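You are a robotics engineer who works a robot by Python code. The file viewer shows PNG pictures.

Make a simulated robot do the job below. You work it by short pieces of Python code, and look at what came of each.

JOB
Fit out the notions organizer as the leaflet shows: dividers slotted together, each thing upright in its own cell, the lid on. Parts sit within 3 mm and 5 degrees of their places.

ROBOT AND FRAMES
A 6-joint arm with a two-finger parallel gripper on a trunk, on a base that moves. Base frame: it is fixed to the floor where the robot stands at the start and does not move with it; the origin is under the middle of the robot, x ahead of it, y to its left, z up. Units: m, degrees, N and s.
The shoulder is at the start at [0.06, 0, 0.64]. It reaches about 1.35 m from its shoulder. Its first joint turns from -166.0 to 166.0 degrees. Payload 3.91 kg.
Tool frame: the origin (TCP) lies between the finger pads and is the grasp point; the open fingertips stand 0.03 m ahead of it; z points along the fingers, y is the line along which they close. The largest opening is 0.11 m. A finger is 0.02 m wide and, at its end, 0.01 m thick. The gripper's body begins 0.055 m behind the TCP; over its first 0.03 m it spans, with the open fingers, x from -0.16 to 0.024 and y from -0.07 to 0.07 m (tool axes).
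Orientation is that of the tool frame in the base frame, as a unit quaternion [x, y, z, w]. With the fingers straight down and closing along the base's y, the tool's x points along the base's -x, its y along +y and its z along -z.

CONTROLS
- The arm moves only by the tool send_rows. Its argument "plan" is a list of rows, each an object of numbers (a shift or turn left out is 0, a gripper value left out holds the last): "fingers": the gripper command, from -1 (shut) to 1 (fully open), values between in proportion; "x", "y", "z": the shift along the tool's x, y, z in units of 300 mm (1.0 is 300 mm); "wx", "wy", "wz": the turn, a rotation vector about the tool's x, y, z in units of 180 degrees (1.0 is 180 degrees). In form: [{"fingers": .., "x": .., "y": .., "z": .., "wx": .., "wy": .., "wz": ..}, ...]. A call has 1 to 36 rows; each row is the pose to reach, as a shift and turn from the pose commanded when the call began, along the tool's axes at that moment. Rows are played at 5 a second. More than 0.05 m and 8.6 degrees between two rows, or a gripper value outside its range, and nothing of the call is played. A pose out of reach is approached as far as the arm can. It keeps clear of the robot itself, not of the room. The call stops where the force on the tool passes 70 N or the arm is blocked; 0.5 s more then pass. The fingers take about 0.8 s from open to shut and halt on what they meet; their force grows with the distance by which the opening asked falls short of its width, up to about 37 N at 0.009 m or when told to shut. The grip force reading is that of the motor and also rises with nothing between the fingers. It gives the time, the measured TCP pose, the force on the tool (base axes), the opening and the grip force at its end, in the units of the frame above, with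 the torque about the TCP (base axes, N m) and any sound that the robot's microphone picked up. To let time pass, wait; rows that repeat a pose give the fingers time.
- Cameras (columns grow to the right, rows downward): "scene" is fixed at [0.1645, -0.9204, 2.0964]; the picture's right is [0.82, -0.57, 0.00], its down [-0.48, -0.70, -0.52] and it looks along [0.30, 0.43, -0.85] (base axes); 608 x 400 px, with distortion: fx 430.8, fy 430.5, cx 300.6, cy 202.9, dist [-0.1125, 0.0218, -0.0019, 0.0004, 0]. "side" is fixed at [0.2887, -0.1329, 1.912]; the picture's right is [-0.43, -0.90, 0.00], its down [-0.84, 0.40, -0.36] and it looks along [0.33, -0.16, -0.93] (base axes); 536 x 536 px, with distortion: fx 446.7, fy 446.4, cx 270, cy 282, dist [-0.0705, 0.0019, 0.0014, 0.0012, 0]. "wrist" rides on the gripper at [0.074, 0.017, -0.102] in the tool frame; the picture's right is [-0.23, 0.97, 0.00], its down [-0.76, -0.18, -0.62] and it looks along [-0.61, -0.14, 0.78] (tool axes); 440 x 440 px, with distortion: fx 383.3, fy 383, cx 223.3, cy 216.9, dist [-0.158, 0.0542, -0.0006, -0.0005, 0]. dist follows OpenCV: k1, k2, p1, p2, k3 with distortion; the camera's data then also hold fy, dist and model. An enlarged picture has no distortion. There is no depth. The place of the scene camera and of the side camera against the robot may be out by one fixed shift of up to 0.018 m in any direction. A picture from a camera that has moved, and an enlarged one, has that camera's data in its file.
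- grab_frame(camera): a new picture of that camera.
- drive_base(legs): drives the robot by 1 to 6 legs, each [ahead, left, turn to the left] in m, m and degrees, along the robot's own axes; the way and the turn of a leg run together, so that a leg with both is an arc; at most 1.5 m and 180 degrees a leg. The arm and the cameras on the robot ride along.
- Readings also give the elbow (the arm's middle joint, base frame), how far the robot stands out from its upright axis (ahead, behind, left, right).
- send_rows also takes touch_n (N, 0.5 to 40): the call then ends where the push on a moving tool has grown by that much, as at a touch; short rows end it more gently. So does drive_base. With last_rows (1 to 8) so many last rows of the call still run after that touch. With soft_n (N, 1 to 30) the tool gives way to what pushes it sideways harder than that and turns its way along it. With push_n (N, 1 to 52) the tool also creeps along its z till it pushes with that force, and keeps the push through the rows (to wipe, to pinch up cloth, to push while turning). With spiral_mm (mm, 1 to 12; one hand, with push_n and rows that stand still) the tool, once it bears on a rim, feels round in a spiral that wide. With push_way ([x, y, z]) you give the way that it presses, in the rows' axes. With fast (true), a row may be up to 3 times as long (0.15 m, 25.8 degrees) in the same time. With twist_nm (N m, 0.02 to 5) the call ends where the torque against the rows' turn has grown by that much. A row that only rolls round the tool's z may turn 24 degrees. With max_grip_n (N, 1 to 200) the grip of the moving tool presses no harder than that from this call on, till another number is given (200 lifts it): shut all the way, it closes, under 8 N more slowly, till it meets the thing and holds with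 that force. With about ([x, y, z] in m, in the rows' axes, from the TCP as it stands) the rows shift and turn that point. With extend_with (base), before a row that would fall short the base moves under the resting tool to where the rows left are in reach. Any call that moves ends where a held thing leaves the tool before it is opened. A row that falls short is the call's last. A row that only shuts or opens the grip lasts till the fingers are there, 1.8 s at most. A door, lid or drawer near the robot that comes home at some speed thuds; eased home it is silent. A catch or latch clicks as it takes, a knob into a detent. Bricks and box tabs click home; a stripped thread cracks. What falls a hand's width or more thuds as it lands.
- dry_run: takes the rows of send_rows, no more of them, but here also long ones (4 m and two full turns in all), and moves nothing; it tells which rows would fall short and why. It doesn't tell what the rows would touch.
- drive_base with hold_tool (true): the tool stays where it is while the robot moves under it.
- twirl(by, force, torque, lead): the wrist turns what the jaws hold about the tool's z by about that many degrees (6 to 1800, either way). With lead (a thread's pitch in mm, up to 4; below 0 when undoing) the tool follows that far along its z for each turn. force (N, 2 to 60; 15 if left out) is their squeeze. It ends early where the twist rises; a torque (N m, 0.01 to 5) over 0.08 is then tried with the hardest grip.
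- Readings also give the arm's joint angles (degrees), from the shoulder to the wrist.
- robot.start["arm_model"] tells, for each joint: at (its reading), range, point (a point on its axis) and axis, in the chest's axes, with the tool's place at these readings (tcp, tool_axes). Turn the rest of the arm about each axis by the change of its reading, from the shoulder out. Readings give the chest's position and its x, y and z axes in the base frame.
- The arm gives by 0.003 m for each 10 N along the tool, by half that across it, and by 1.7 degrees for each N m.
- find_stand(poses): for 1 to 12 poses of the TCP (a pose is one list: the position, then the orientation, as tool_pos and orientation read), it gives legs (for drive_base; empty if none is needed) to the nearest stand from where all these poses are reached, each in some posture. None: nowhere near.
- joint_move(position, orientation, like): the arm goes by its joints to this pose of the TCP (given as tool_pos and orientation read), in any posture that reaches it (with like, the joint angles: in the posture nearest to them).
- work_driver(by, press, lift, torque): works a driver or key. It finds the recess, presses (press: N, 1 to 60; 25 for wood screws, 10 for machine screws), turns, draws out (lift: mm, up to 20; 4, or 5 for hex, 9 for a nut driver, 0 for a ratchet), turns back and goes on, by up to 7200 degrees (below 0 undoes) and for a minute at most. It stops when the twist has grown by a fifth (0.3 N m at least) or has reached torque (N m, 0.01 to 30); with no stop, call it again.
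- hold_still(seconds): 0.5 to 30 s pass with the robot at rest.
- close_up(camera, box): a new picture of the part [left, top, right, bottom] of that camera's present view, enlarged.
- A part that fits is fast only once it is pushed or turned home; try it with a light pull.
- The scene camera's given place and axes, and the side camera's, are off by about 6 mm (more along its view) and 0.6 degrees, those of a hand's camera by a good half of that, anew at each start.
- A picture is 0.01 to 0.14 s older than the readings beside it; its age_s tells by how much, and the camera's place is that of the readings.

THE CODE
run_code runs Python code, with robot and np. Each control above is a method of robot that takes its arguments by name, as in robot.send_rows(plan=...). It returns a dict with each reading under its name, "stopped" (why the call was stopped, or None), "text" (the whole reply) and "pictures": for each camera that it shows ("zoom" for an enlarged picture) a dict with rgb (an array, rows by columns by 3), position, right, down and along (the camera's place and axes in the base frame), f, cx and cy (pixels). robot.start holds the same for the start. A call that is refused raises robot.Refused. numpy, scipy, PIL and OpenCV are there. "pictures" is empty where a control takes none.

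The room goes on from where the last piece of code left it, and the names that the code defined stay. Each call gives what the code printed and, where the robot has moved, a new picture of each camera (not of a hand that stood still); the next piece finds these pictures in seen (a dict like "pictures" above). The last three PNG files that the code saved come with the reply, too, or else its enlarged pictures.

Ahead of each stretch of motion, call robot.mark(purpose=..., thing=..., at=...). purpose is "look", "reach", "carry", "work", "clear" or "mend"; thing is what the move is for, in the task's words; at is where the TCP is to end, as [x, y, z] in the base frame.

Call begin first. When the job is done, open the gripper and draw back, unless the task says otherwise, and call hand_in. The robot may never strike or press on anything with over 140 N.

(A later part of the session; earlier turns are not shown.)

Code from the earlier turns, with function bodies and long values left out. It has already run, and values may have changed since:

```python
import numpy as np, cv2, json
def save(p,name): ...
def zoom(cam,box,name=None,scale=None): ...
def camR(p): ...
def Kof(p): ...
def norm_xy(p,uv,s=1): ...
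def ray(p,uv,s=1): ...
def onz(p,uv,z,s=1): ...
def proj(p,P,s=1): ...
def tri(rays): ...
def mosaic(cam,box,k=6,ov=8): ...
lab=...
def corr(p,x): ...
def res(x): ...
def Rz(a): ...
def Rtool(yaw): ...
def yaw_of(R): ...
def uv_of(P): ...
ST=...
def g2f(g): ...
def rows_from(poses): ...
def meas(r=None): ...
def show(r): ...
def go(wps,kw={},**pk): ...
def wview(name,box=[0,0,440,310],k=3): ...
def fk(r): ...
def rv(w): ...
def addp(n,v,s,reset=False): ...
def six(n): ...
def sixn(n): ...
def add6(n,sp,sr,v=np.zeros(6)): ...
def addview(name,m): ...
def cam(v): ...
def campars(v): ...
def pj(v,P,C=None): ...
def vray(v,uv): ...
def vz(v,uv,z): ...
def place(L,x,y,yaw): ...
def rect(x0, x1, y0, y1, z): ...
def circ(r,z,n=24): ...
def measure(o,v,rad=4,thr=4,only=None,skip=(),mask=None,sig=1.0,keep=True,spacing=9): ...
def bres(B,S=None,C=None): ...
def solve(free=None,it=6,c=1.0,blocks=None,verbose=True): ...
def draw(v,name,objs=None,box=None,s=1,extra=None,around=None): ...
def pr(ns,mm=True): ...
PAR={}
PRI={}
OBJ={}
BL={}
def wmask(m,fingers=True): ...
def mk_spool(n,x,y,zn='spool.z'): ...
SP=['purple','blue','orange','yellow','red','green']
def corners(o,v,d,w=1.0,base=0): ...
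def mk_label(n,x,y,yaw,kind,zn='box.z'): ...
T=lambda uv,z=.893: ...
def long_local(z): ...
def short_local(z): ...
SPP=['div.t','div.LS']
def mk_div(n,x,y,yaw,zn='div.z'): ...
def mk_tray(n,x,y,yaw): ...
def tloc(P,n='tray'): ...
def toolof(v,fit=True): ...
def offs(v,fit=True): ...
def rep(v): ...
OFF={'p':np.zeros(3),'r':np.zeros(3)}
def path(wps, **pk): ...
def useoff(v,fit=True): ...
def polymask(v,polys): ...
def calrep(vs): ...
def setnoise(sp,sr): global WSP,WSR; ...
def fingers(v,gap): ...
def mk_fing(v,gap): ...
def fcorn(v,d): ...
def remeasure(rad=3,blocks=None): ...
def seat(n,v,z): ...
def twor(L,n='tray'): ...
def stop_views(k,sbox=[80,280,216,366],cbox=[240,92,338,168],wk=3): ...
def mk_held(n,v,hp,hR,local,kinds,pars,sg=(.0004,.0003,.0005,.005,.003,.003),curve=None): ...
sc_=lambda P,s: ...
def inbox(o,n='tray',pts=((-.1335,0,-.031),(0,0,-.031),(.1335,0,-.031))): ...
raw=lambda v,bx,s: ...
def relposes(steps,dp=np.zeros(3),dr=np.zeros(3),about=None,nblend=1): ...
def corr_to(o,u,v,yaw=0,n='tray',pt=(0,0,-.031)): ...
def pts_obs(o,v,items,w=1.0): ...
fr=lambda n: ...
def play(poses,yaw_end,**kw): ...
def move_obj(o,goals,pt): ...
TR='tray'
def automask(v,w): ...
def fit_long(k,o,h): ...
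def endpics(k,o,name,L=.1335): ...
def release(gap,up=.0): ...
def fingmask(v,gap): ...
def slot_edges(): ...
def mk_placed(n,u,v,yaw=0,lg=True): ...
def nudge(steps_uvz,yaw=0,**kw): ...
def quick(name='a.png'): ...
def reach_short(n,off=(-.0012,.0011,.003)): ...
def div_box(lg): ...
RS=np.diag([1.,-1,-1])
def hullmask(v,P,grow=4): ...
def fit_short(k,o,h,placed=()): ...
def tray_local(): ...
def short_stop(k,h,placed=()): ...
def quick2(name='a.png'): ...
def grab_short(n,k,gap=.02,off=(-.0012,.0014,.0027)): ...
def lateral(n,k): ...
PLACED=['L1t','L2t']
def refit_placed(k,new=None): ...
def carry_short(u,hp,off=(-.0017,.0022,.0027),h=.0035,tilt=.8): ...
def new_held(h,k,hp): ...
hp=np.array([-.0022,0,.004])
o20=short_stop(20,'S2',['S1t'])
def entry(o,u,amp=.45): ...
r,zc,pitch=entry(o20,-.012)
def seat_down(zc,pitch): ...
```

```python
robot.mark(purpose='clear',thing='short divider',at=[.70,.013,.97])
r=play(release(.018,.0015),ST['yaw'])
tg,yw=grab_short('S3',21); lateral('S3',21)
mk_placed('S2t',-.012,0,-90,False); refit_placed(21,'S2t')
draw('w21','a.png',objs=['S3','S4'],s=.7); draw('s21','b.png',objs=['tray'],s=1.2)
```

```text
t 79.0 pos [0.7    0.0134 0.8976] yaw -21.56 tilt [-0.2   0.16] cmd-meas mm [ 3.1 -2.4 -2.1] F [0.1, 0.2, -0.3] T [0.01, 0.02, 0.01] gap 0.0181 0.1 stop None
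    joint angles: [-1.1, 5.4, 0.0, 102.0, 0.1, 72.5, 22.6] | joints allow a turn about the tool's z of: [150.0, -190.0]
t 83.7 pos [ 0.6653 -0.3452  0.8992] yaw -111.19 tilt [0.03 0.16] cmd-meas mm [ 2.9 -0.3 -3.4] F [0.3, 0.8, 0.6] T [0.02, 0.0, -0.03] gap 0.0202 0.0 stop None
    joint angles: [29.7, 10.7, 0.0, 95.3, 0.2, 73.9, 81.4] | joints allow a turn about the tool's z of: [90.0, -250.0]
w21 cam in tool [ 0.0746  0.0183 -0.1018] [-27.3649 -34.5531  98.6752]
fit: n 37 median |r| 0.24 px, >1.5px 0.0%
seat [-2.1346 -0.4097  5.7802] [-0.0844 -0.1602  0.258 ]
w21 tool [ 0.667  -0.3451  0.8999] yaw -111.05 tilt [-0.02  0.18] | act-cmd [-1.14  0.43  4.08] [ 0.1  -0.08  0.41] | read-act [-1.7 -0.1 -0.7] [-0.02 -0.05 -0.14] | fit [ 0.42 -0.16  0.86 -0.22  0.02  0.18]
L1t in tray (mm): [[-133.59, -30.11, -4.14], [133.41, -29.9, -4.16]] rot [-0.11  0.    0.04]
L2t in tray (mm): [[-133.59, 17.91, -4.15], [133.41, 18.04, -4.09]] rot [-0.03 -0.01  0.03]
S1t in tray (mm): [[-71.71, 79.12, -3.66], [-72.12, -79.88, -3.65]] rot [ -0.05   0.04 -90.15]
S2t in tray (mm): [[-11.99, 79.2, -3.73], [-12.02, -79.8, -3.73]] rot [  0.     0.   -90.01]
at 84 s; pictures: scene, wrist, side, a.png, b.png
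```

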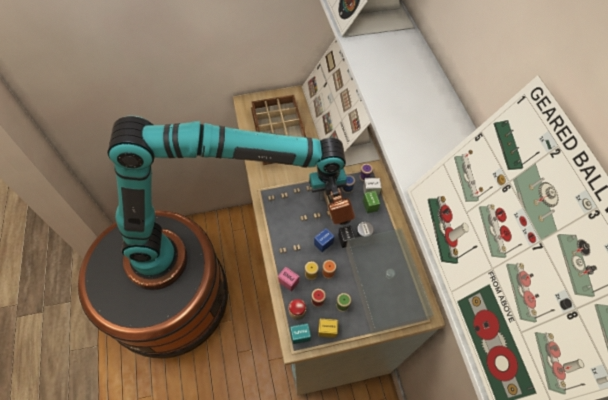

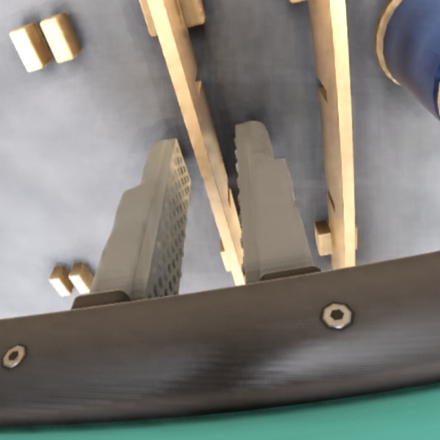

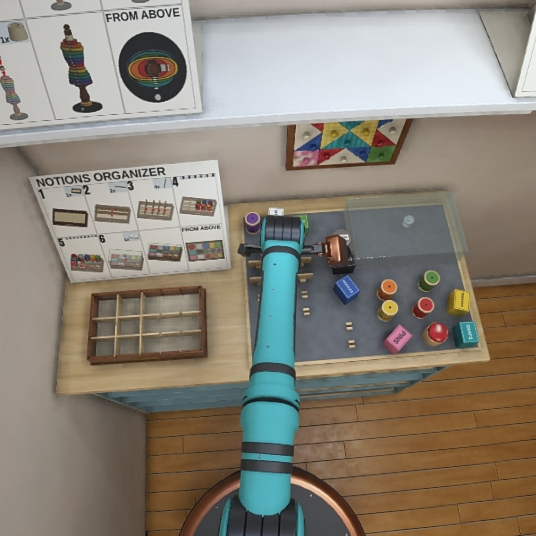

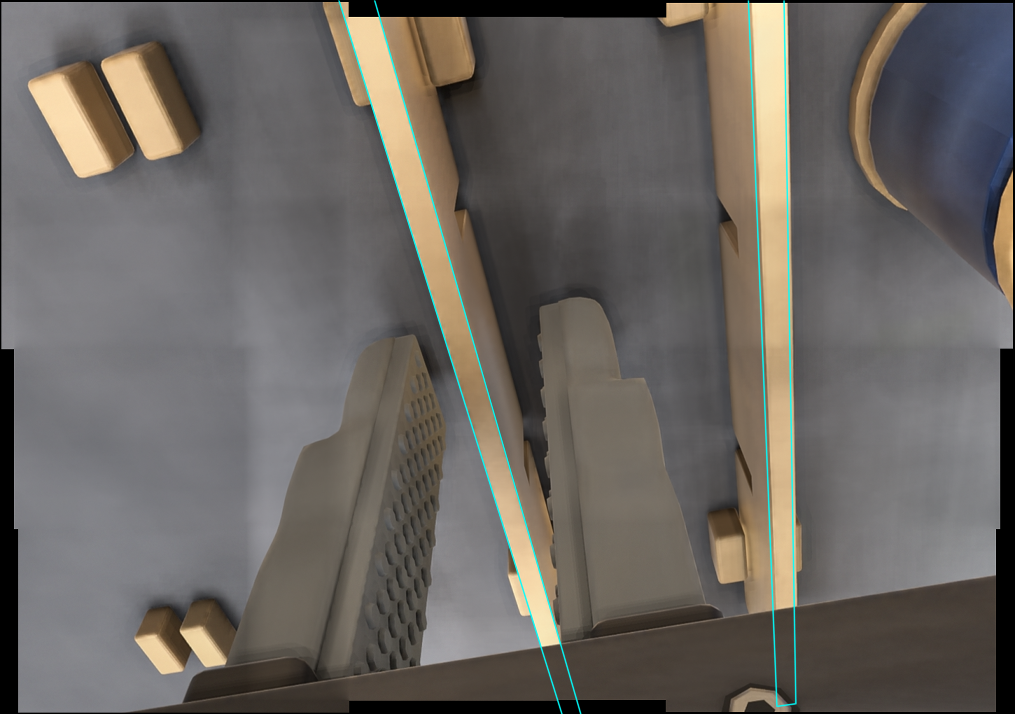

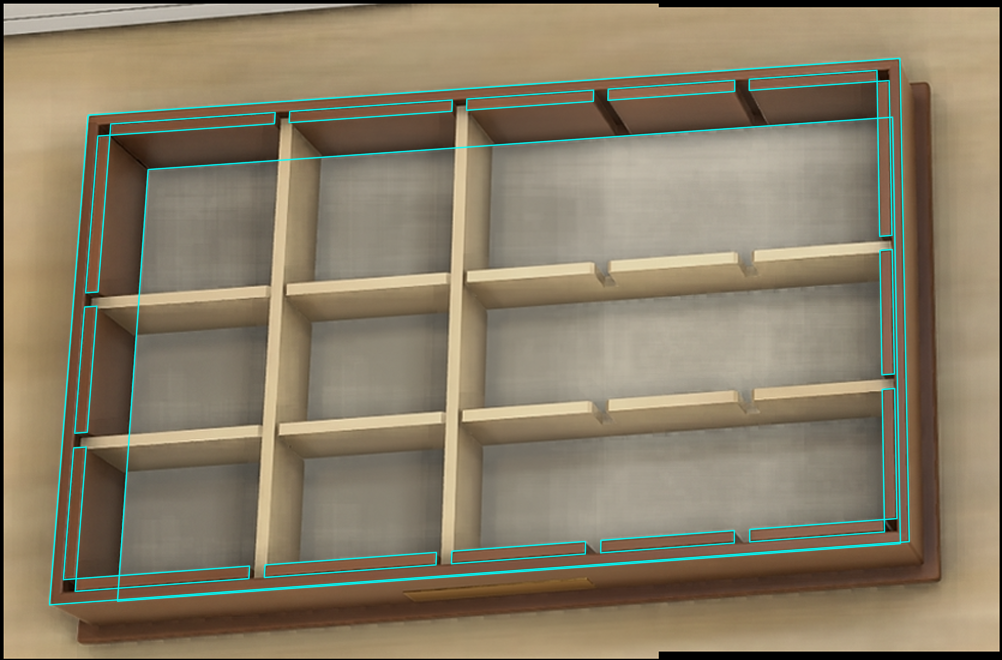

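```python
def held_x(h,k):
    m=wview('w%d'%k,box=[130,0,280,200]); addview('w%d'%k,m); fingmask('w%d'%k,.003)
    hp=np.array([-.0026,0,.0037]); new_held(h,k,hp); o=h+'@w%d'%k
    for rad in(6,3):
        measure(o,'w%d'%k,rad=rad,thr=3,only=[2,4,18],spacing=6); solve(free=[h+'h0'],blocks=[(o,'w%d'%k)],verbose=False)
    pr([h+'h0']); draw('w%d'%k,'b.png',objs=[o],s=1.5); BL.pop((o,'w%d'%k)); return hp+[PAR[h+'h0'],0,0]
r=play(release(0.0),ST['yaw'])
hp=held_x('S3',22)
r=carry_short(.036,hp)
o23=short_stop(23,'S3',['S1t','S2t'])
```

```text
t 84.3 pos [ 0.6663 -0.3437  0.8993] yaw -111.19 tilt [0.03 0.16] cmd-meas mm [ 1.9 -1.8 -3.5] F [0.4, 0.1, 0.9] T [0.04, 0.03, 0.02] gap 0.0031 36.9 stop None
    mean force: [-0.1, -0.27, -0.19] | joint angles: [29.6, 10.7, 0.0, 95.2, 0.2, 74.0, 81.5] | joints allow a turn about the tool's z of: [90.0, -250.0]
w22 cam in tool [ 0.0741  0.0185 -0.103 ] [-27.2555 -34.5715  98.7346]
S3h0 -1.13(0.08)
t 89.5 pos [ 0.6837 -0.0304  0.9377] yaw -21.56 tilt [ 0.81 -0.04] cmd-meas mm [ 1.5 -3.2 -2.9] F [1.0, 1.0, 0.0] T [0.0, -0.02, 0.01] gap 0.0031 37.0 stop None
    joint angles: [2.8, 2.7, 0.0, 100.9, -0.1, 75.3, 18.8] | joints allow a turn about the tool's z of: [150.0, -190.0]
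w23 cam in tool [ 0.0741  0.0178 -0.1004] [-27.4834 -34.6728  98.7927]
fit: n 509 median |r| 0.20 px, >1.5px 1.0%
in tray (mm): [[35.96, 80.0, 4.15], [35.73, 0.51, 2.8], [35.51, -78.98, 1.45]] rot [  0.69   0.84 -90.16]
w23 tool [ 0.6839 -0.0312  0.9377] yaw -21.63 tilt [ 0.78 -0.24] | act-cmd [-1.36  2.37  2.95] [-0.02 -0.19  0.1 ] | read-act [-0.1 -0.8  0.7] [ 0.2  -0.03  0.06] | fit [ 0.28  0.57  0.8  -2.19  2.44 -0.97]
S3h0 -0.88(0.09), S3h1 -0.07(0.04), S3h2 1.75(0.16), S3h3 -0.50(1.15), S3h4 -2.81(2.84), S3h5 1.41(0.79)
   rot vs target [ 0.97  0.1  -0.16]
at 90 s; pictures: scene, wrist, side, b.png, c.png
```

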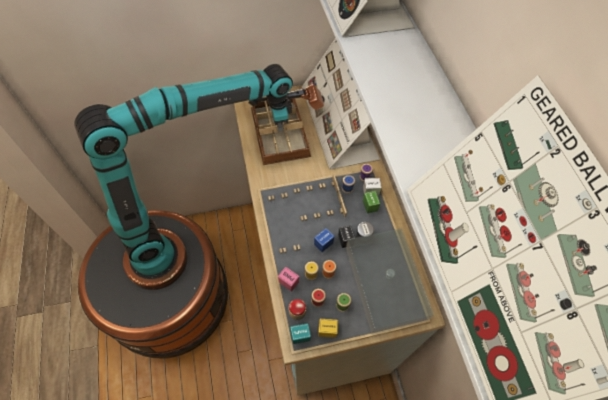

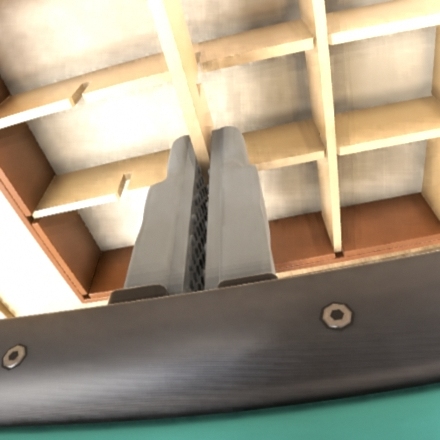

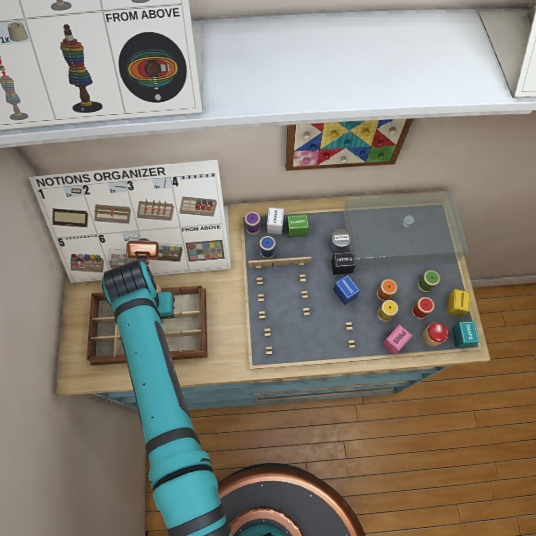

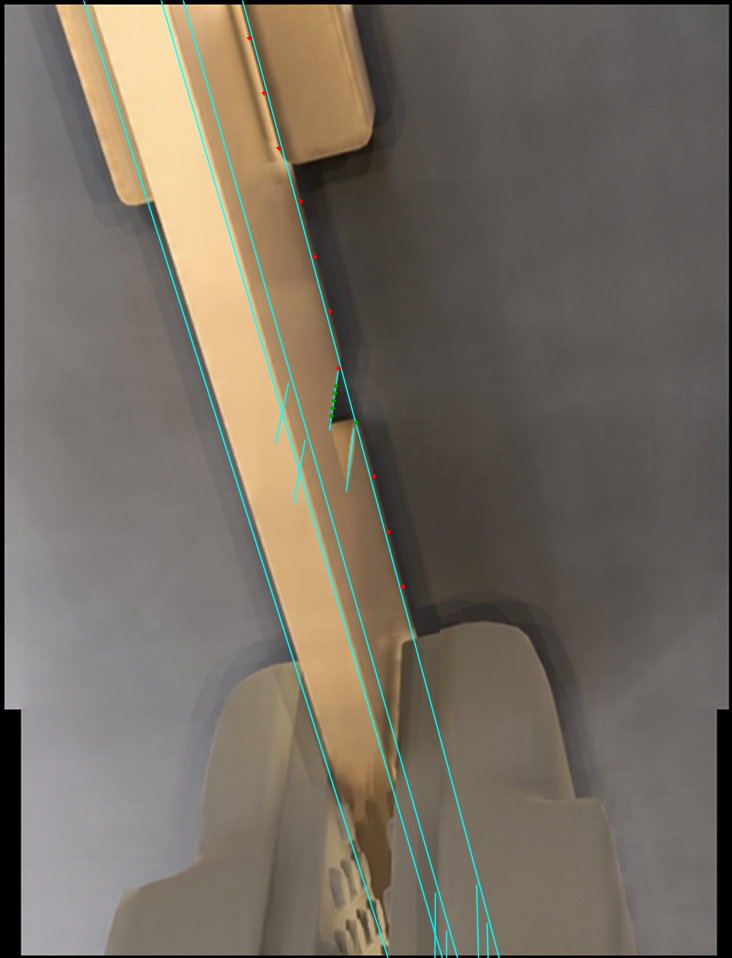

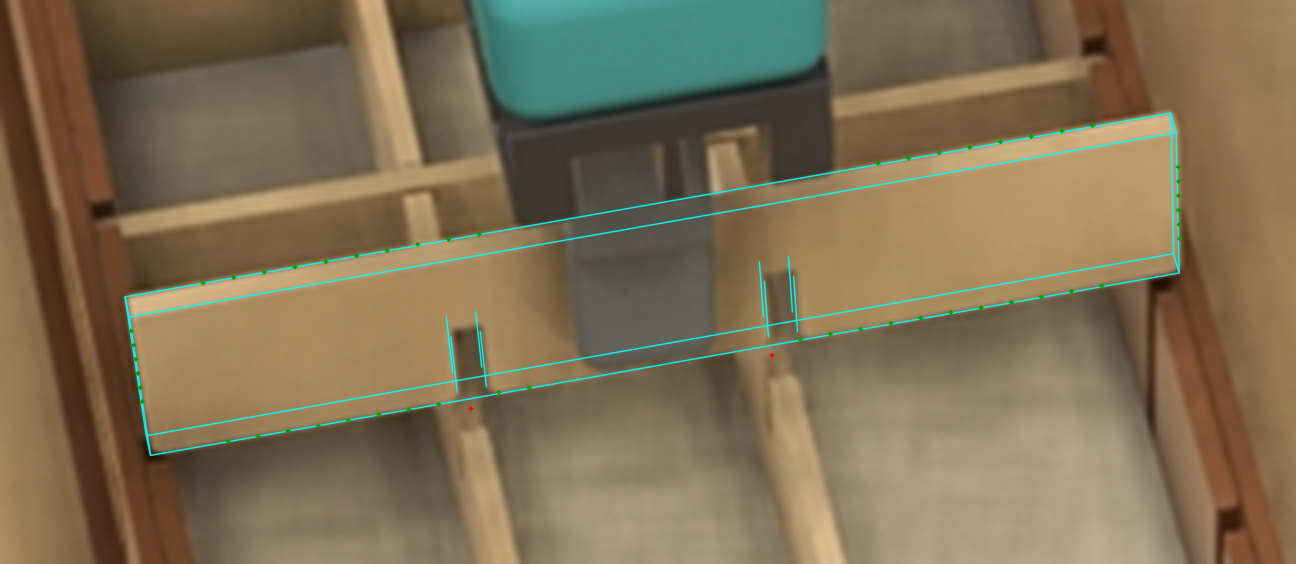

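```python
r,zc,pitch=entry(o23,.036); print(zc,pitch); quick2()
```

```text
du dv dyaw zf zb 0.26872873157594057 -0.5261783991824757 0.16179287214777271 0.653189122855613 3.352816282172655
t 92.8 pos [ 0.6829 -0.0323  0.93  ] yaw -21.45 tilt [ 0.81 -0.04] cmd-meas mm [ 1.8 -1.4 -2.6] F [1.2, 1.5, 0.7] T [0.05, -0.05, 0.09] gap 0.0031 37.2 stop None
    joint angles: [3.0, 2.8, 0.0, 101.7, 0.0, 74.5, 18.6] | joints allow a turn about the tool's z of: [150.0, -190.0]
-5.349813579658465 0.9728128458349559
at 93 s; pictures: scene, wrist, side, a.png
```

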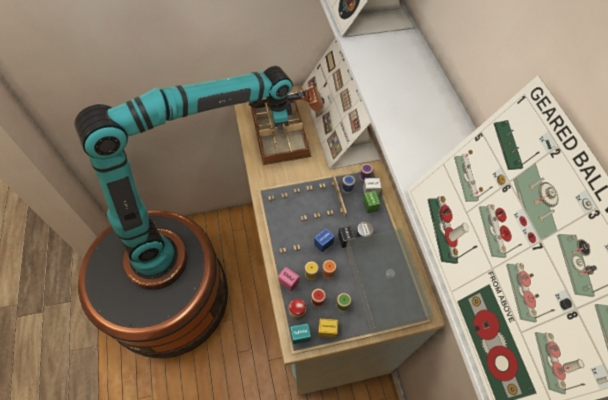

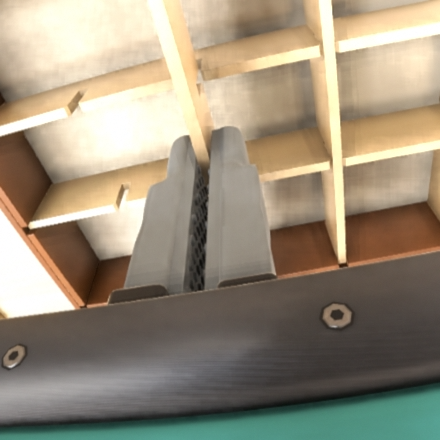

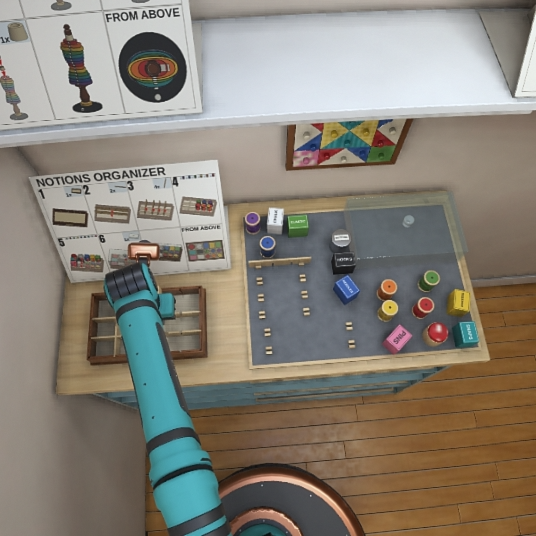

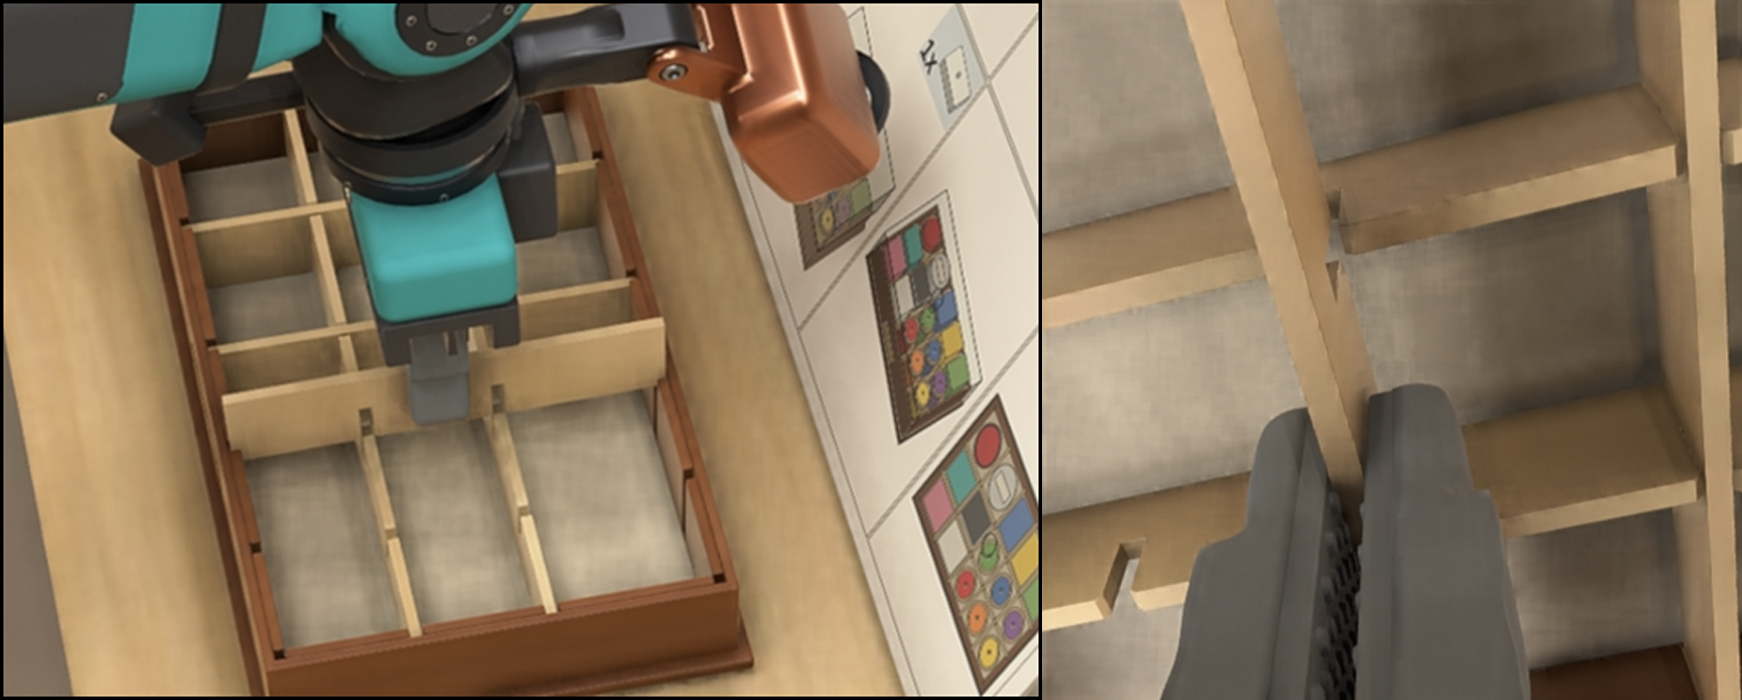

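```python
r=seat_down(zc,pitch); quick2()
```

```text
t 95.6 pos [ 0.6831 -0.0324  0.9007] yaw -21.56 tilt [-0.09  0.13] cmd-meas mm [ 2.1 -1.5 -5.3] F [-1.6, 0.8, 4.1] T [0.13, 0.24, 0.0] gap 0.0031 36.9 stop None
    joint angles: [3.0, 3.8, 0.0, 103.8, 0.1, 72.5, 18.6] | joints allow a turn about the tool's z of: [150.0, -190.0]
at 96 s; pictures: scene, wrist, side, a.png
```

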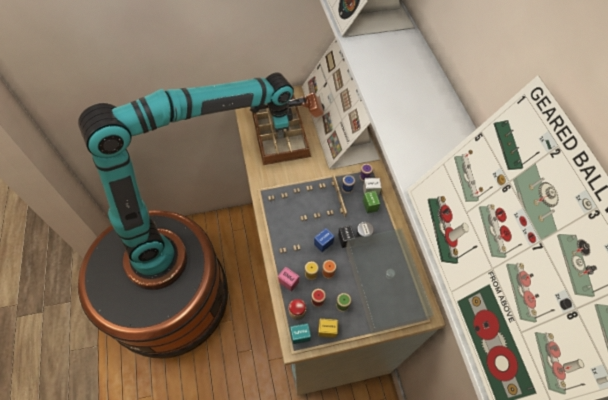

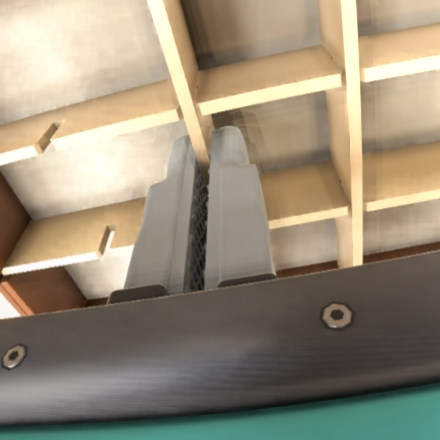

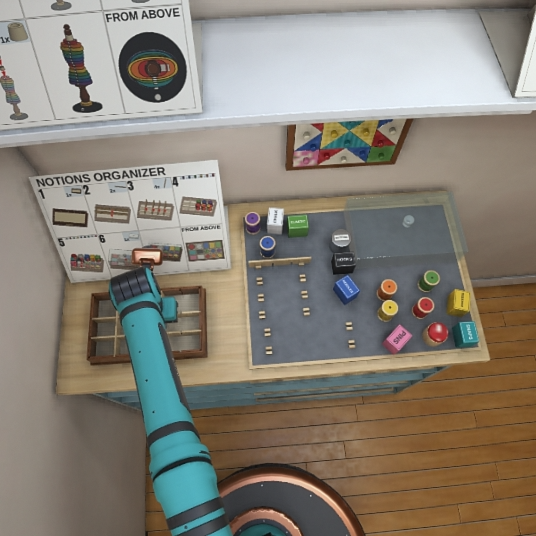

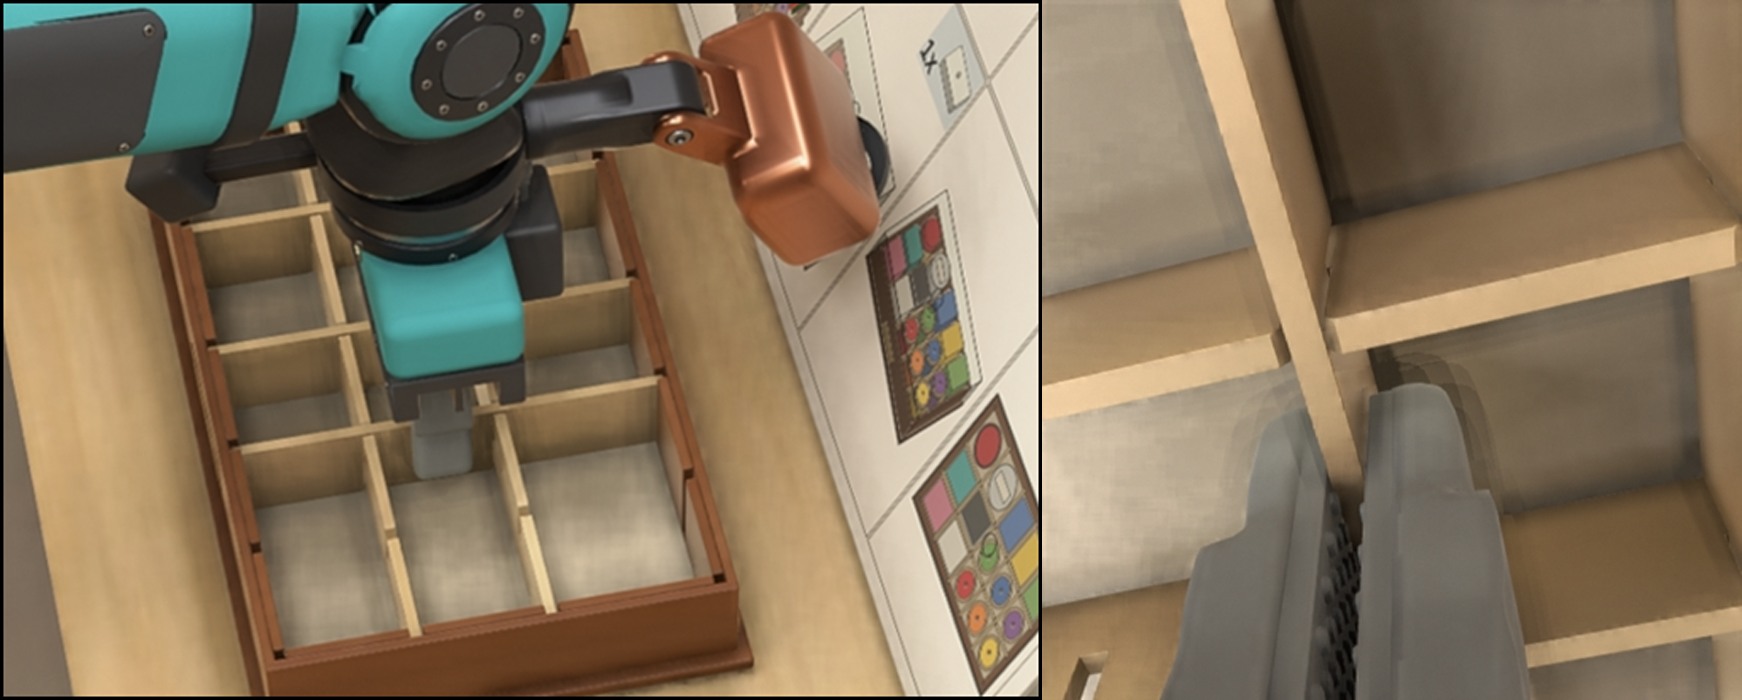

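```python
p,R=toolof('w10')
for uv in((1100,150),(1110,495),(990,330),(1288,330)):
    print([ (R.T@(vz('s10',np.array(uv)/1.7,p[2]+h)-p)).round(3).tolist() for h in(.06,.12)])
p,R=toolof('w23')
def boxpts(x,y,z,d=.004):
    g=[np.linspace(a,b,max(2,int(np.ceil((b-a)/d))+1)) for a,b in(x,y,z)]; G=np.stack(np.meshgrid(*g,indexing='ij'),-1)
    m=np.ones(G.shape[:3],bool); m[1:-1,1:-1,1:-1]=False; return G[m]
BODY=np.concatenate([boxpts((-.166,-.10),(-.03,.055),(-.14,-.055),.008),boxpts((-.10,0),(-.01,.03),(-.16,-.09),.01),boxpts((-.024,.024),(-.07,.07),(-.12,-.055),.008),boxpts((-.045,-.02),(-.03,.03),(-.10,-.055),.01),boxpts((.05,.095),(-.003,.037),(-.135,-.088),.01),boxpts((-.065,.065),(-.065,.065),(-.27,-.12),.02)])
def fingpts(gap):
    F=np.concatenate([boxpts((-.0105,.0105),(gap/2,gap/2+.0105),(0,.025),.002),boxpts((-.011,.011),(gap/2,gap/2+.018),(-.055,.001),.003)]); return np.concatenate([F,F*[1,-1,1]])
draw('c23','a.png',objs=[],s=2,extra=[[p+R@q,p+R@q+[0,0,.0005]] for q in np.concatenate([BODY,fingpts(.003)[::5]])])
p,R=toolof('w10'); draw('s10','b.png',objs=[],s=1.5,extra=[[p+R@q,p+R@q+[0,.0005,0]] for q in np.concatenate([BODY,fingpts(.003)[::5]])])
# remaining things: tin, pincushion, lid
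for a,b,n in (((1656,364),(832,879),'tin label'),((2242,938),(423,1355),'cushion'),((2066,258),(985,1148),'knob'),((1752,492),(729,944),'lid FL'),((2433,441),(891,1490),'lid FR'),((1693,128),(1052,877),'lid BL'),((2335,82),(1252,1407),'lid BR')):
    P,e=tri([vray('s0',a),vray('c0',b)]); print(n,P,tloc(P),e)
```

```text
[[-0.114, 0.062, -0.06], [-0.125, 0.039, -0.12]]
[[-0.115, -0.016, -0.06], [-0.126, -0.034, -0.12]]
[[-0.09, 0.023, -0.06], [-0.102, 0.003, -0.12]]
[[-0.154, 0.018, -0.06], [-0.162, -0.002, -0.12]]
tin label [ 0.6864 -0.527   0.9151] [0.4959 0.1809 0.9151] [0.0001 0.0001]
cushion [ 0.3715 -0.6152  0.9039] [ 0.6936 -0.0797  0.9039] [0.0005 0.0005]
knob [ 0.6436 -0.6922  0.946 ] [0.6653 0.2017 0.946 ] [0.0001 0.0001]
lid FL [ 0.6151 -0.5303  0.9245] [0.5252 0.1157 0.9245] [0.0005 0.0005]
lid FR [ 0.5105 -0.7914  0.9282] [0.8065 0.1143 0.9282] [0.001 0.001]
lid BL [ 0.7759 -0.593   0.9259] [0.5245 0.2883 0.9259] [0.0006 0.0006]
lid BR [ 0.6723 -0.8542  0.9272] [0.8055 0.2879 0.9272] [0.0007 0.0007]
at 96 s; pictures: a.png, b.png
```

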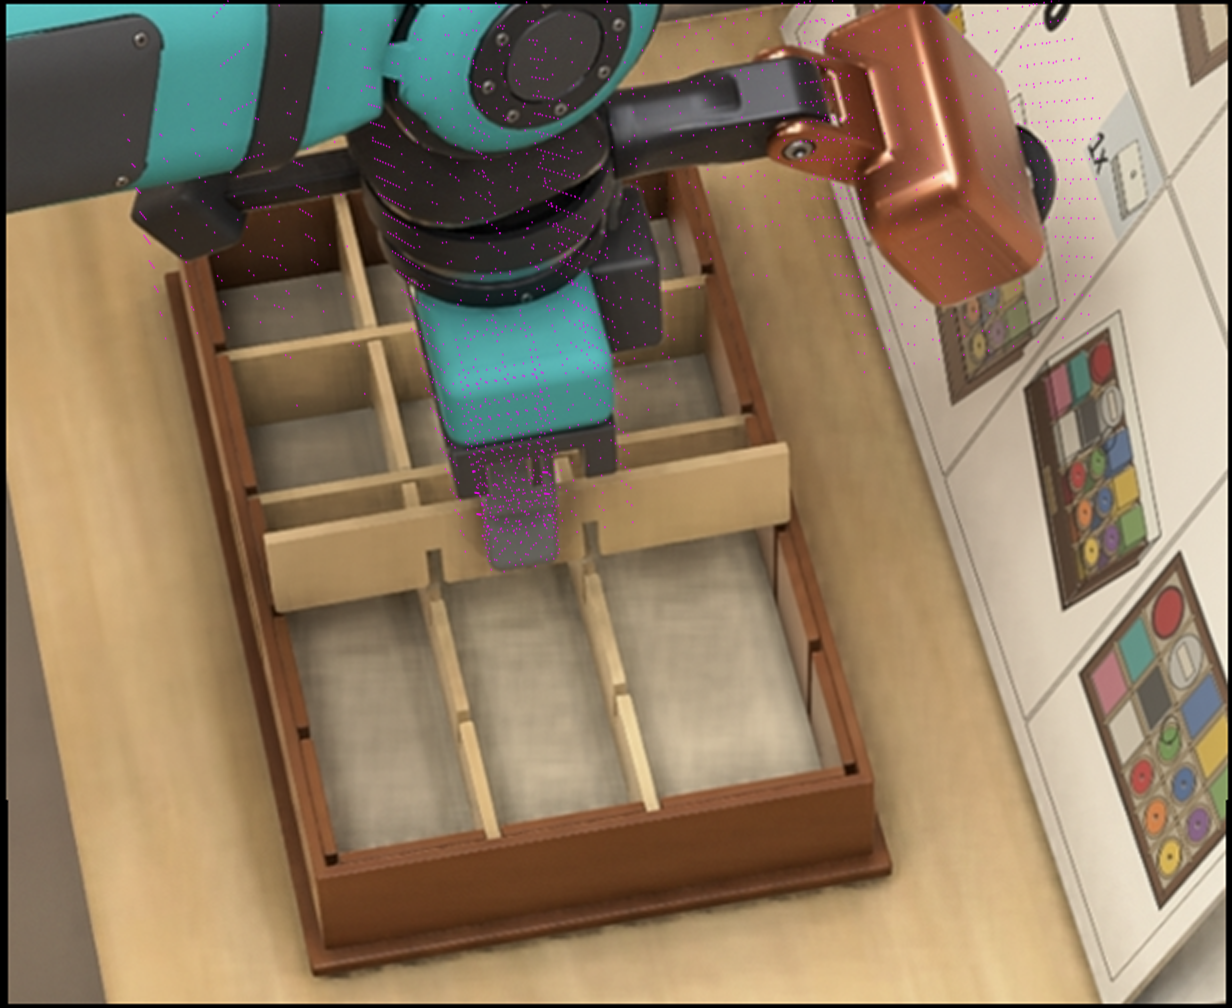

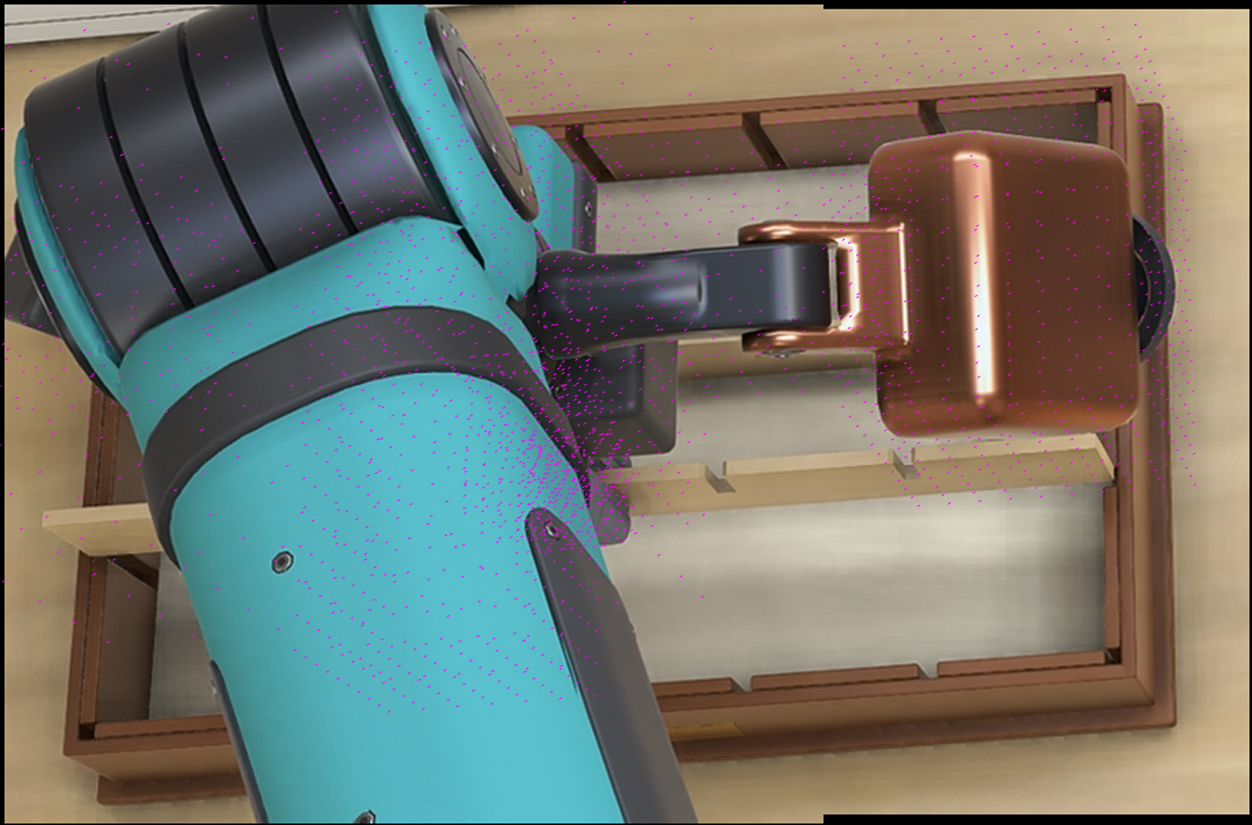

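```python
print('back edge',tloc(vz('s0',(1300,140),.8585)),tloc(vz('s0',(2297,75),.8585)))
BODY=np.concatenate([boxpts((-.167,-.10),(-.04,.055),(-.14,-.055),.008),boxpts((-.10,0),(-.02,.03),(-.16,-.09),.01),boxpts((-.024,.024),(-.07,.07),(-.12,-.055),.008),boxpts((-.05,-.02),(-.03,.03),(-.10,-.055),.01),boxpts((.05,.095),(-.003,.037),(-.135,-.088),.01),boxpts((-.065,.065),(-.065,.065),(-.27,-.12),.02)])
# obstacles in the base frame: ('c',x,y,r,ztop) or ('b',x,y,yaw,hx,hy,ztop)
OBS={n:('c',PAR[n+'.x'],PAR[n+'.y'],.020,PAR['spool.z']) for n in SP}
for n in lab: OBS[n]=('b',PAR[n+'.x'],PAR[n+'.y'],PAR[n+'.yaw'],.026,.020,PAR['box.z'])
OBS['tin']=('c',.6864,-.527,.026,.9155); OBS['cushion']=('c',.3715,-.6152,.026,.92)
OBS['lid']=('b',.6436,-.6925,PAR['tray.yaw'],.141,.087,.927); OBS['knob']=('c',.6436,-.6922,.014,.953)
OBS['tray']=('b',PAR['tray.x'],PAR['tray.y'],PAR['tray.yaw'],.138,.084,PAR['T.z'])
def sdist(P,o):
    if o[0]=='c': dr=np.hypot(P[:,0]-o[1],P[:,1]-o[2])-o[3]
    else:
        c,s=np.cos(o[3]),np.sin(o[3]); dx,dy=P[:,0]-o[1],P[:,1]-o[2]; a=abs(c*dx+s*dy)-o[4]; b=abs(-s*dx+c*dy)-o[5]
        dr=np.hypot(np.maximum(a,0),np.maximum(b,0))+np.minimum(np.maximum(a,b),0)
    dz=P[:,2]-o[-1]; return np.hypot(np.maximum(dr,0),np.maximum(dz,0))+np.minimum(np.maximum(dr,dz),0)
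def clear(poses,skip=(),held=None,gap=None,show=True,actual=False,n=5):
    best={}; g=ST['gap'] if gap is None else gap
    for i,(p,R,gg) in enumerate(poses):
        g=g if gg is None else gg; L=np.concatenate([BODY,fingpts(g)]+([held] if held is not None else [])); P=p+(0 if actual else OFF['p'])+L@R.T; Q=tloc(P)
        d={}
        a=(.139+.55*(Q[:,2]-.861)-Q[:,1])*.876; b=Q[:,0]-.212; c=Q[:,2]-1.16
        d['leaflet']=(np.sqrt(np.maximum(a,0)**2+np.maximum(b,0)**2+np.maximum(c,0)**2)+np.minimum(np.maximum(np.maximum(a,b),c),0)).min()
        d['left wall']=Q[:,0].min()+.219; d['back wall']=.325-Q[:,1].max(); d['shelf']=np.hypot(np.maximum(.10-Q[:,1],0),np.maximum(1.36-Q[:,2],0)).min()
        low=P[P[:,2]<1.0]
        for k,o in OBS.items():
            if k not in skip and len(low): d[k]=sdist(low,o).min()
        for k,v in d.items():
            if k not in best or v<best[k][0]: best[k]=(v,i)
    res=sorted(best.items(),key=lambda t:t[1][0])
    if show: print('clearance mm:',[(k,round(v*1e3,1),i) for k,(v,i) in res[:n]])
    return res
n='S4'; ly=np.degrees(PAR[n+'.yaw']); yw=(ly+360)%360-180; tg=np.array([PAR[n+'.x'],PAR[n+'.y'],.8985])+.003*Rz(ly)[:,0]; here=ST['p']+OFF['p']
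P=path([(np.r_[here[:2],.97],ST['yaw'],.013),(np.r_[tg[:2],.97],yw,.013),(tg,yw,.013)],rad=.035,end_step=.005); print(len(P)); clear(P,skip=['tray'])
```

```text
back edge [0.3597 0.3361 0.8585] [0.8248 0.3359 0.8585]
19
clearance mm: [('blue', np.float64(4.4), 18), ('leaflet', np.float64(7.9), 18), ('elastic', np.float64(40.9), 18), ('chalk', np.float64(43.6), 18), ('purple', np.float64(52.7), 18)]
at 96 s; pictures: none, as the robot has not moved
```

```python
robot.mark(purpose='clear',thing='short divider',at=[.683,-.032,.97])
r=play(release(.014,.0015),ST['yaw'])
OFF['p']=np.array([-.0012,.0010,.0033]);OFF['r']=np.radians([-.08,-.1,.2])
tg=np.array([PAR[n+'.x'],PAR[n+'.y'],.900])+.006*Rz(ly)[:,0]; here=ST['p']+OFF['p']
P=path([(np.r_[here[:2],.972],ST['yaw'],.014),(np.r_[tg[:2],.972],yw,.014),(tg,yw,.014)],rad=.035,end_step=.004); clear(P,skip=['tray'])
robot.mark(purpose='reach',thing='short divider',at=[float(x) for x in tg])
r=play(P,yw)
stop_views(24); fingmask('w24',.014); lateral('S4',24)
mk_placed('S3t',.036,0,-90,False); refit_placed(24,'S3t')
draw('w24','a.png',objs=['S4'],s=.7); draw('s24','b.png',objs=['tray'],s=1.2)
```

```text
t 96.4 pos [ 0.6836 -0.0327  0.9002] yaw -21.56 tilt [-0.09  0.13] cmd-meas mm [ 1.6 -1.2 -3.3] F [0.0, 0.7, -0.4] T [-0.02, 0.02, 0.01] gap 0.014 0.1 stop None
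    joint angles: [3.0, 3.8, 0.0, 103.7, 0.2, 72.4, 18.5] | joints allow a turn about the tool's z of: [150.0, -190.0]
clearance mm: [('blue', np.float64(6.7), 19), ('leaflet', np.float64(8.6), 19), ('elastic', np.float64(42.4), 19), ('chalk', np.float64(45.0), 19), ('purple', np.float64(55.3), 19)]
t 101.2 pos [ 0.7061 -0.3696  0.9007] yaw 68.40 tilt [ 0.16 -0.03] cmd-meas mm [ 0.7 -0.3 -4. ] F [-0.2, -0.4, 0.5] T [-0.01, 0.0, -0.01] gap 0.014 0.1 stop None
    joint angles: [29.8, 14.9, 0.0, 89.5, 0.0, 75.3, -98.3] | joints allow a turn about the tool's z of: [270.0, -70.0]
w24 cam in tool [ 0.0723  0.0162 -0.1027] [-27.4008 -34.3949  98.8073]
fit: n 30 median |r| 0.08 px, >1.5px 3.3%
seat [-5.1266  0.1126  6.8819] [-0.0275 -0.068  -0.0715]
w24 tool [ 0.706  -0.3681  0.901 ] yaw 68.55 tilt [ 0.   -0.07] | act-cmd [-0.78  1.78  4.28] [-0.15 -0.1   0.13] | read-act [ 0.1 -1.5 -0.3] [ 0.04 -0.16 -0.16] | fit [-1.15  0.45 -0.24 -0.08  0.63  1.68]
L1t in tray (mm): [[-133.53, -29.95, -4.16], [133.47, -30.01, -4.22]] rot [-0.12  0.01 -0.01]
L2t in tray (mm): [[-133.55, 18.06, -4.18], [133.45, 17.96, -4.18]] rot [-0.03 -0.   -0.02]
S1t in tray (mm): [[-71.7, 79.17, -3.67], [-72.13, -79.83, -3.65]] rot [ -0.04   0.03 -90.15]
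S2t in tray (mm): [[-12.0, 79.21, -3.74], [-12.02, -79.79, -3.75]] rot [ -0.01   0.01 -90.01]
S3t in tray (mm): [[36.07, 79.21, -3.95], [35.89, -79.79, -3.94]] rot [  0.17  -0.17 -90.07]
at 101 s; pictures: scene, wrist, side, a.png, b.png
```

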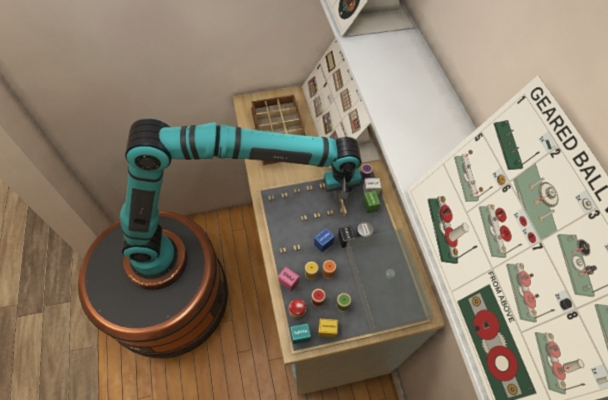

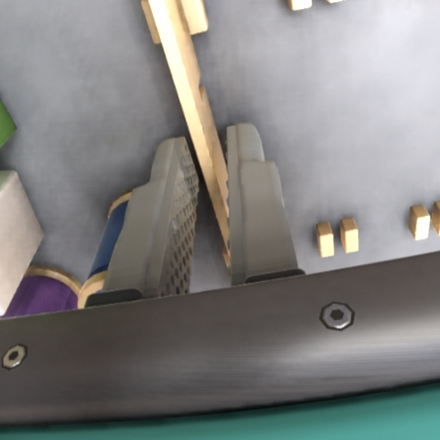

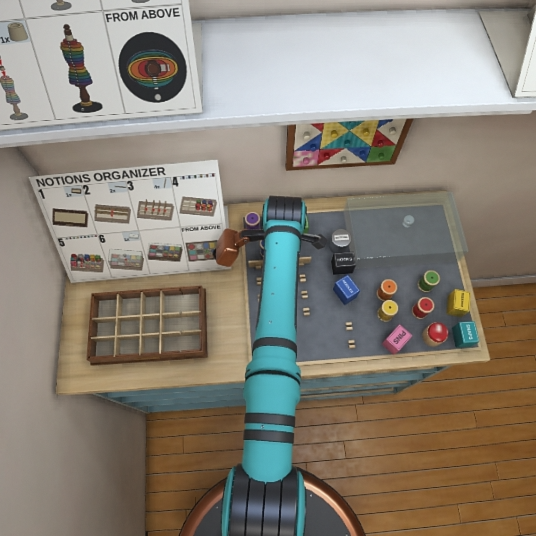

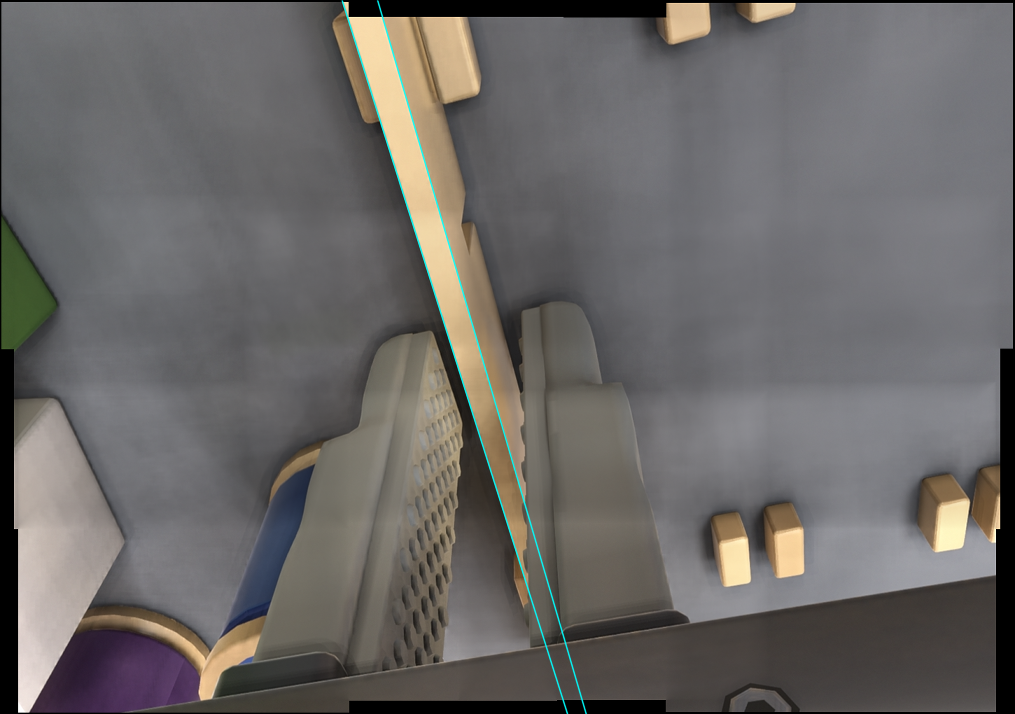

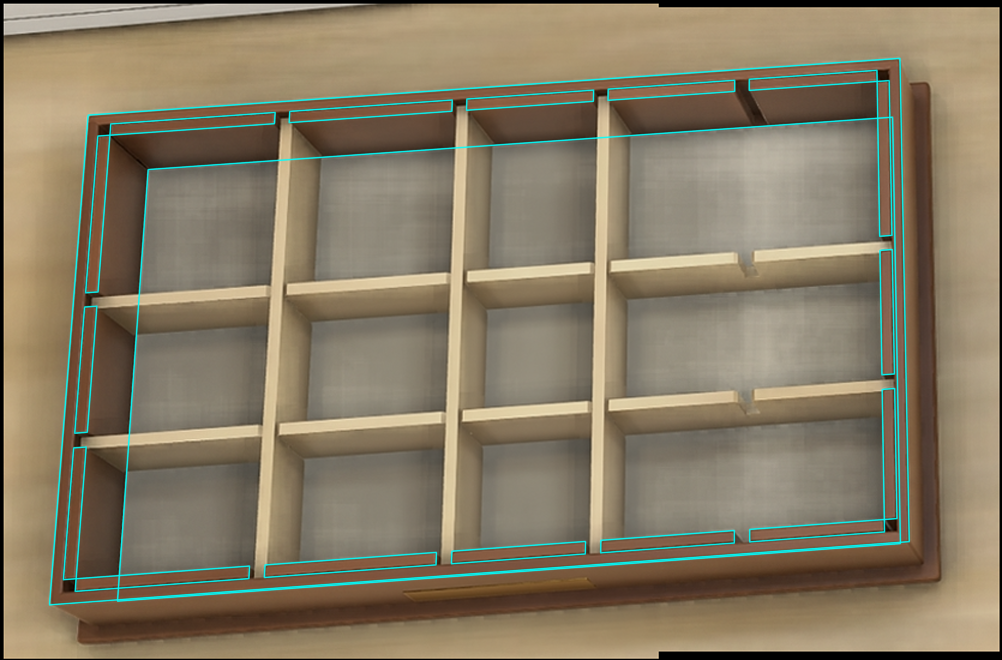

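```python
r=play(release(0.0),ST['yaw'])
m=wview('w25',box=[130,0,280,200]); addview('w25',m); fingmask('w25',.003)
hp=np.array([-.006,0,.0065]); new_held('S4',25,hp); o='S4@w25'
for rad in(8,3):
    measure(o,'w25',rad=rad,thr=3,only=[0,2,18],spacing=6); solve(free=['S4h0','S4h2'],blocks=[(o,'w25')],verbose=False)
pr(['S4h0','S4h2']); BL.pop((o,'w25')); hp=hp+[PAR['S4h0'],0,PAR['S4h2']]
ty=np.degrees(PAR[TR+'.yaw']); yw=ty+90; up=ST['p']+OFF['p']; y0=ST['yaw']
OFF['p']=np.array([-.0014,.0022,.0028]);OFF['r']=np.radians([-.08,-.15,.18]); OFF['tilt']=np.radians(.8)*Rz(ty)[:,0]
Rt=rv(OFF['tilt'])@Rtool(yw); tg=twor([.084,.0004,PAR['T.z']+.0038],TR)-Rt@(hp+[0,0,.0318])
W=[(up+[0,0,.045],y0,None),(up+[-.04,.03,.085],y0-8,None),(tg+[0,0,.04],yw,None),(tg,yw,None)]
P=path(W,acc=.010,end_step=.0035,rad=.04); OFF.pop('tilt'); print(len(P))
res=clear(P[3:],held=boxpts((-.0855,.0735),(-.002,.002),(.0065,.038)),gap=.003)
assert res[0][1][0]>.001
robot.mark(purpose='carry',thing='short divider',at=[float(x) for x in tg])
r=play(P,yw); r=robot.hold_still(seconds=.6); ST['last']=r
o26=short_stop(26,'S4',['S2t','S3t'])
```

```text
t 101.8 pos [ 0.7052 -0.3694  0.9004] yaw 68.40 tilt [ 0.16 -0.03] cmd-meas mm [ 1.6 -0.5 -3.7] F [0.5, -0.2, -0.9] T [0.03, -0.02, -0.01] gap 0.0032 37.0 stop None
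    mean force: [-0.34, 0.36, 0.45] | joint angles: [29.8, 14.9, 0.0, 89.5, 0.0, 75.4, -98.3] | joints allow a turn about the tool's z of: [270.0, -70.0]
w25 cam in tool [ 0.0723  0.0158 -0.1033] [-27.4914 -34.3508  98.8302]
S4h0 0.71(0.08), S4h2 -0.57(0.10)
21
clearance mm: [('tray', np.float64(2.6), 17), ('leaflet', np.float64(35.4), 6), ('blue', np.float64(57.1), 0), ('needles', np.float64(73.4), 0), ('hooks', np.float64(74.2), 0)]
t 106.5 pos [ 0.6634 -0.0761  0.9412] yaw -21.56 tilt [ 0.77 -0.26] cmd-meas mm [ 2.4 -1.6 -4. ] F [-0.5, 0.9, -0.4] T [-0.02, 0.0, 0.0] gap 0.0032 37.0 stop None
    joint angles: [7.1, 1.3, 0.0, 102.3, -0.2, 75.4, 14.5] | joints allow a turn about the tool's z of: [150.0, -180.0]
w26 cam in tool [ 0.0726  0.0184 -0.101 ] [-27.4561 -34.5623  98.7335]
fit: n 462 median |r| 0.21 px, >1.5px 1.1%
in tray (mm): [[83.2, 80.06, 6.34], [83.24, 0.57, 5.15], [83.29, -78.92, 3.95]] rot [  0.68   0.67 -89.97]
w26 tool [ 0.6648 -0.0747  0.9408] yaw -21.45 tilt [ 0.72 -0.36] | act-cmd [-1.02  2.98  3.61] [-0.15 -0.12  0.28] | read-act [-1.5 -1.5  0.4] [ 0.1  -0.05 -0.12] | fit [-0.01  0.95  0.54 -1.5   1.73  0.64]
S4h0 0.64(0.09), S4h1 -0.12(0.04), S4h2 -0.31(0.17), S4h3 -1.26(1.15), S4h4 -1.03(2.85), S4h5 1.21(0.78)
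   rot vs target [ 0.86 -0.    0.03]
at 107 s; pictures: scene, wrist, side, c.png
```

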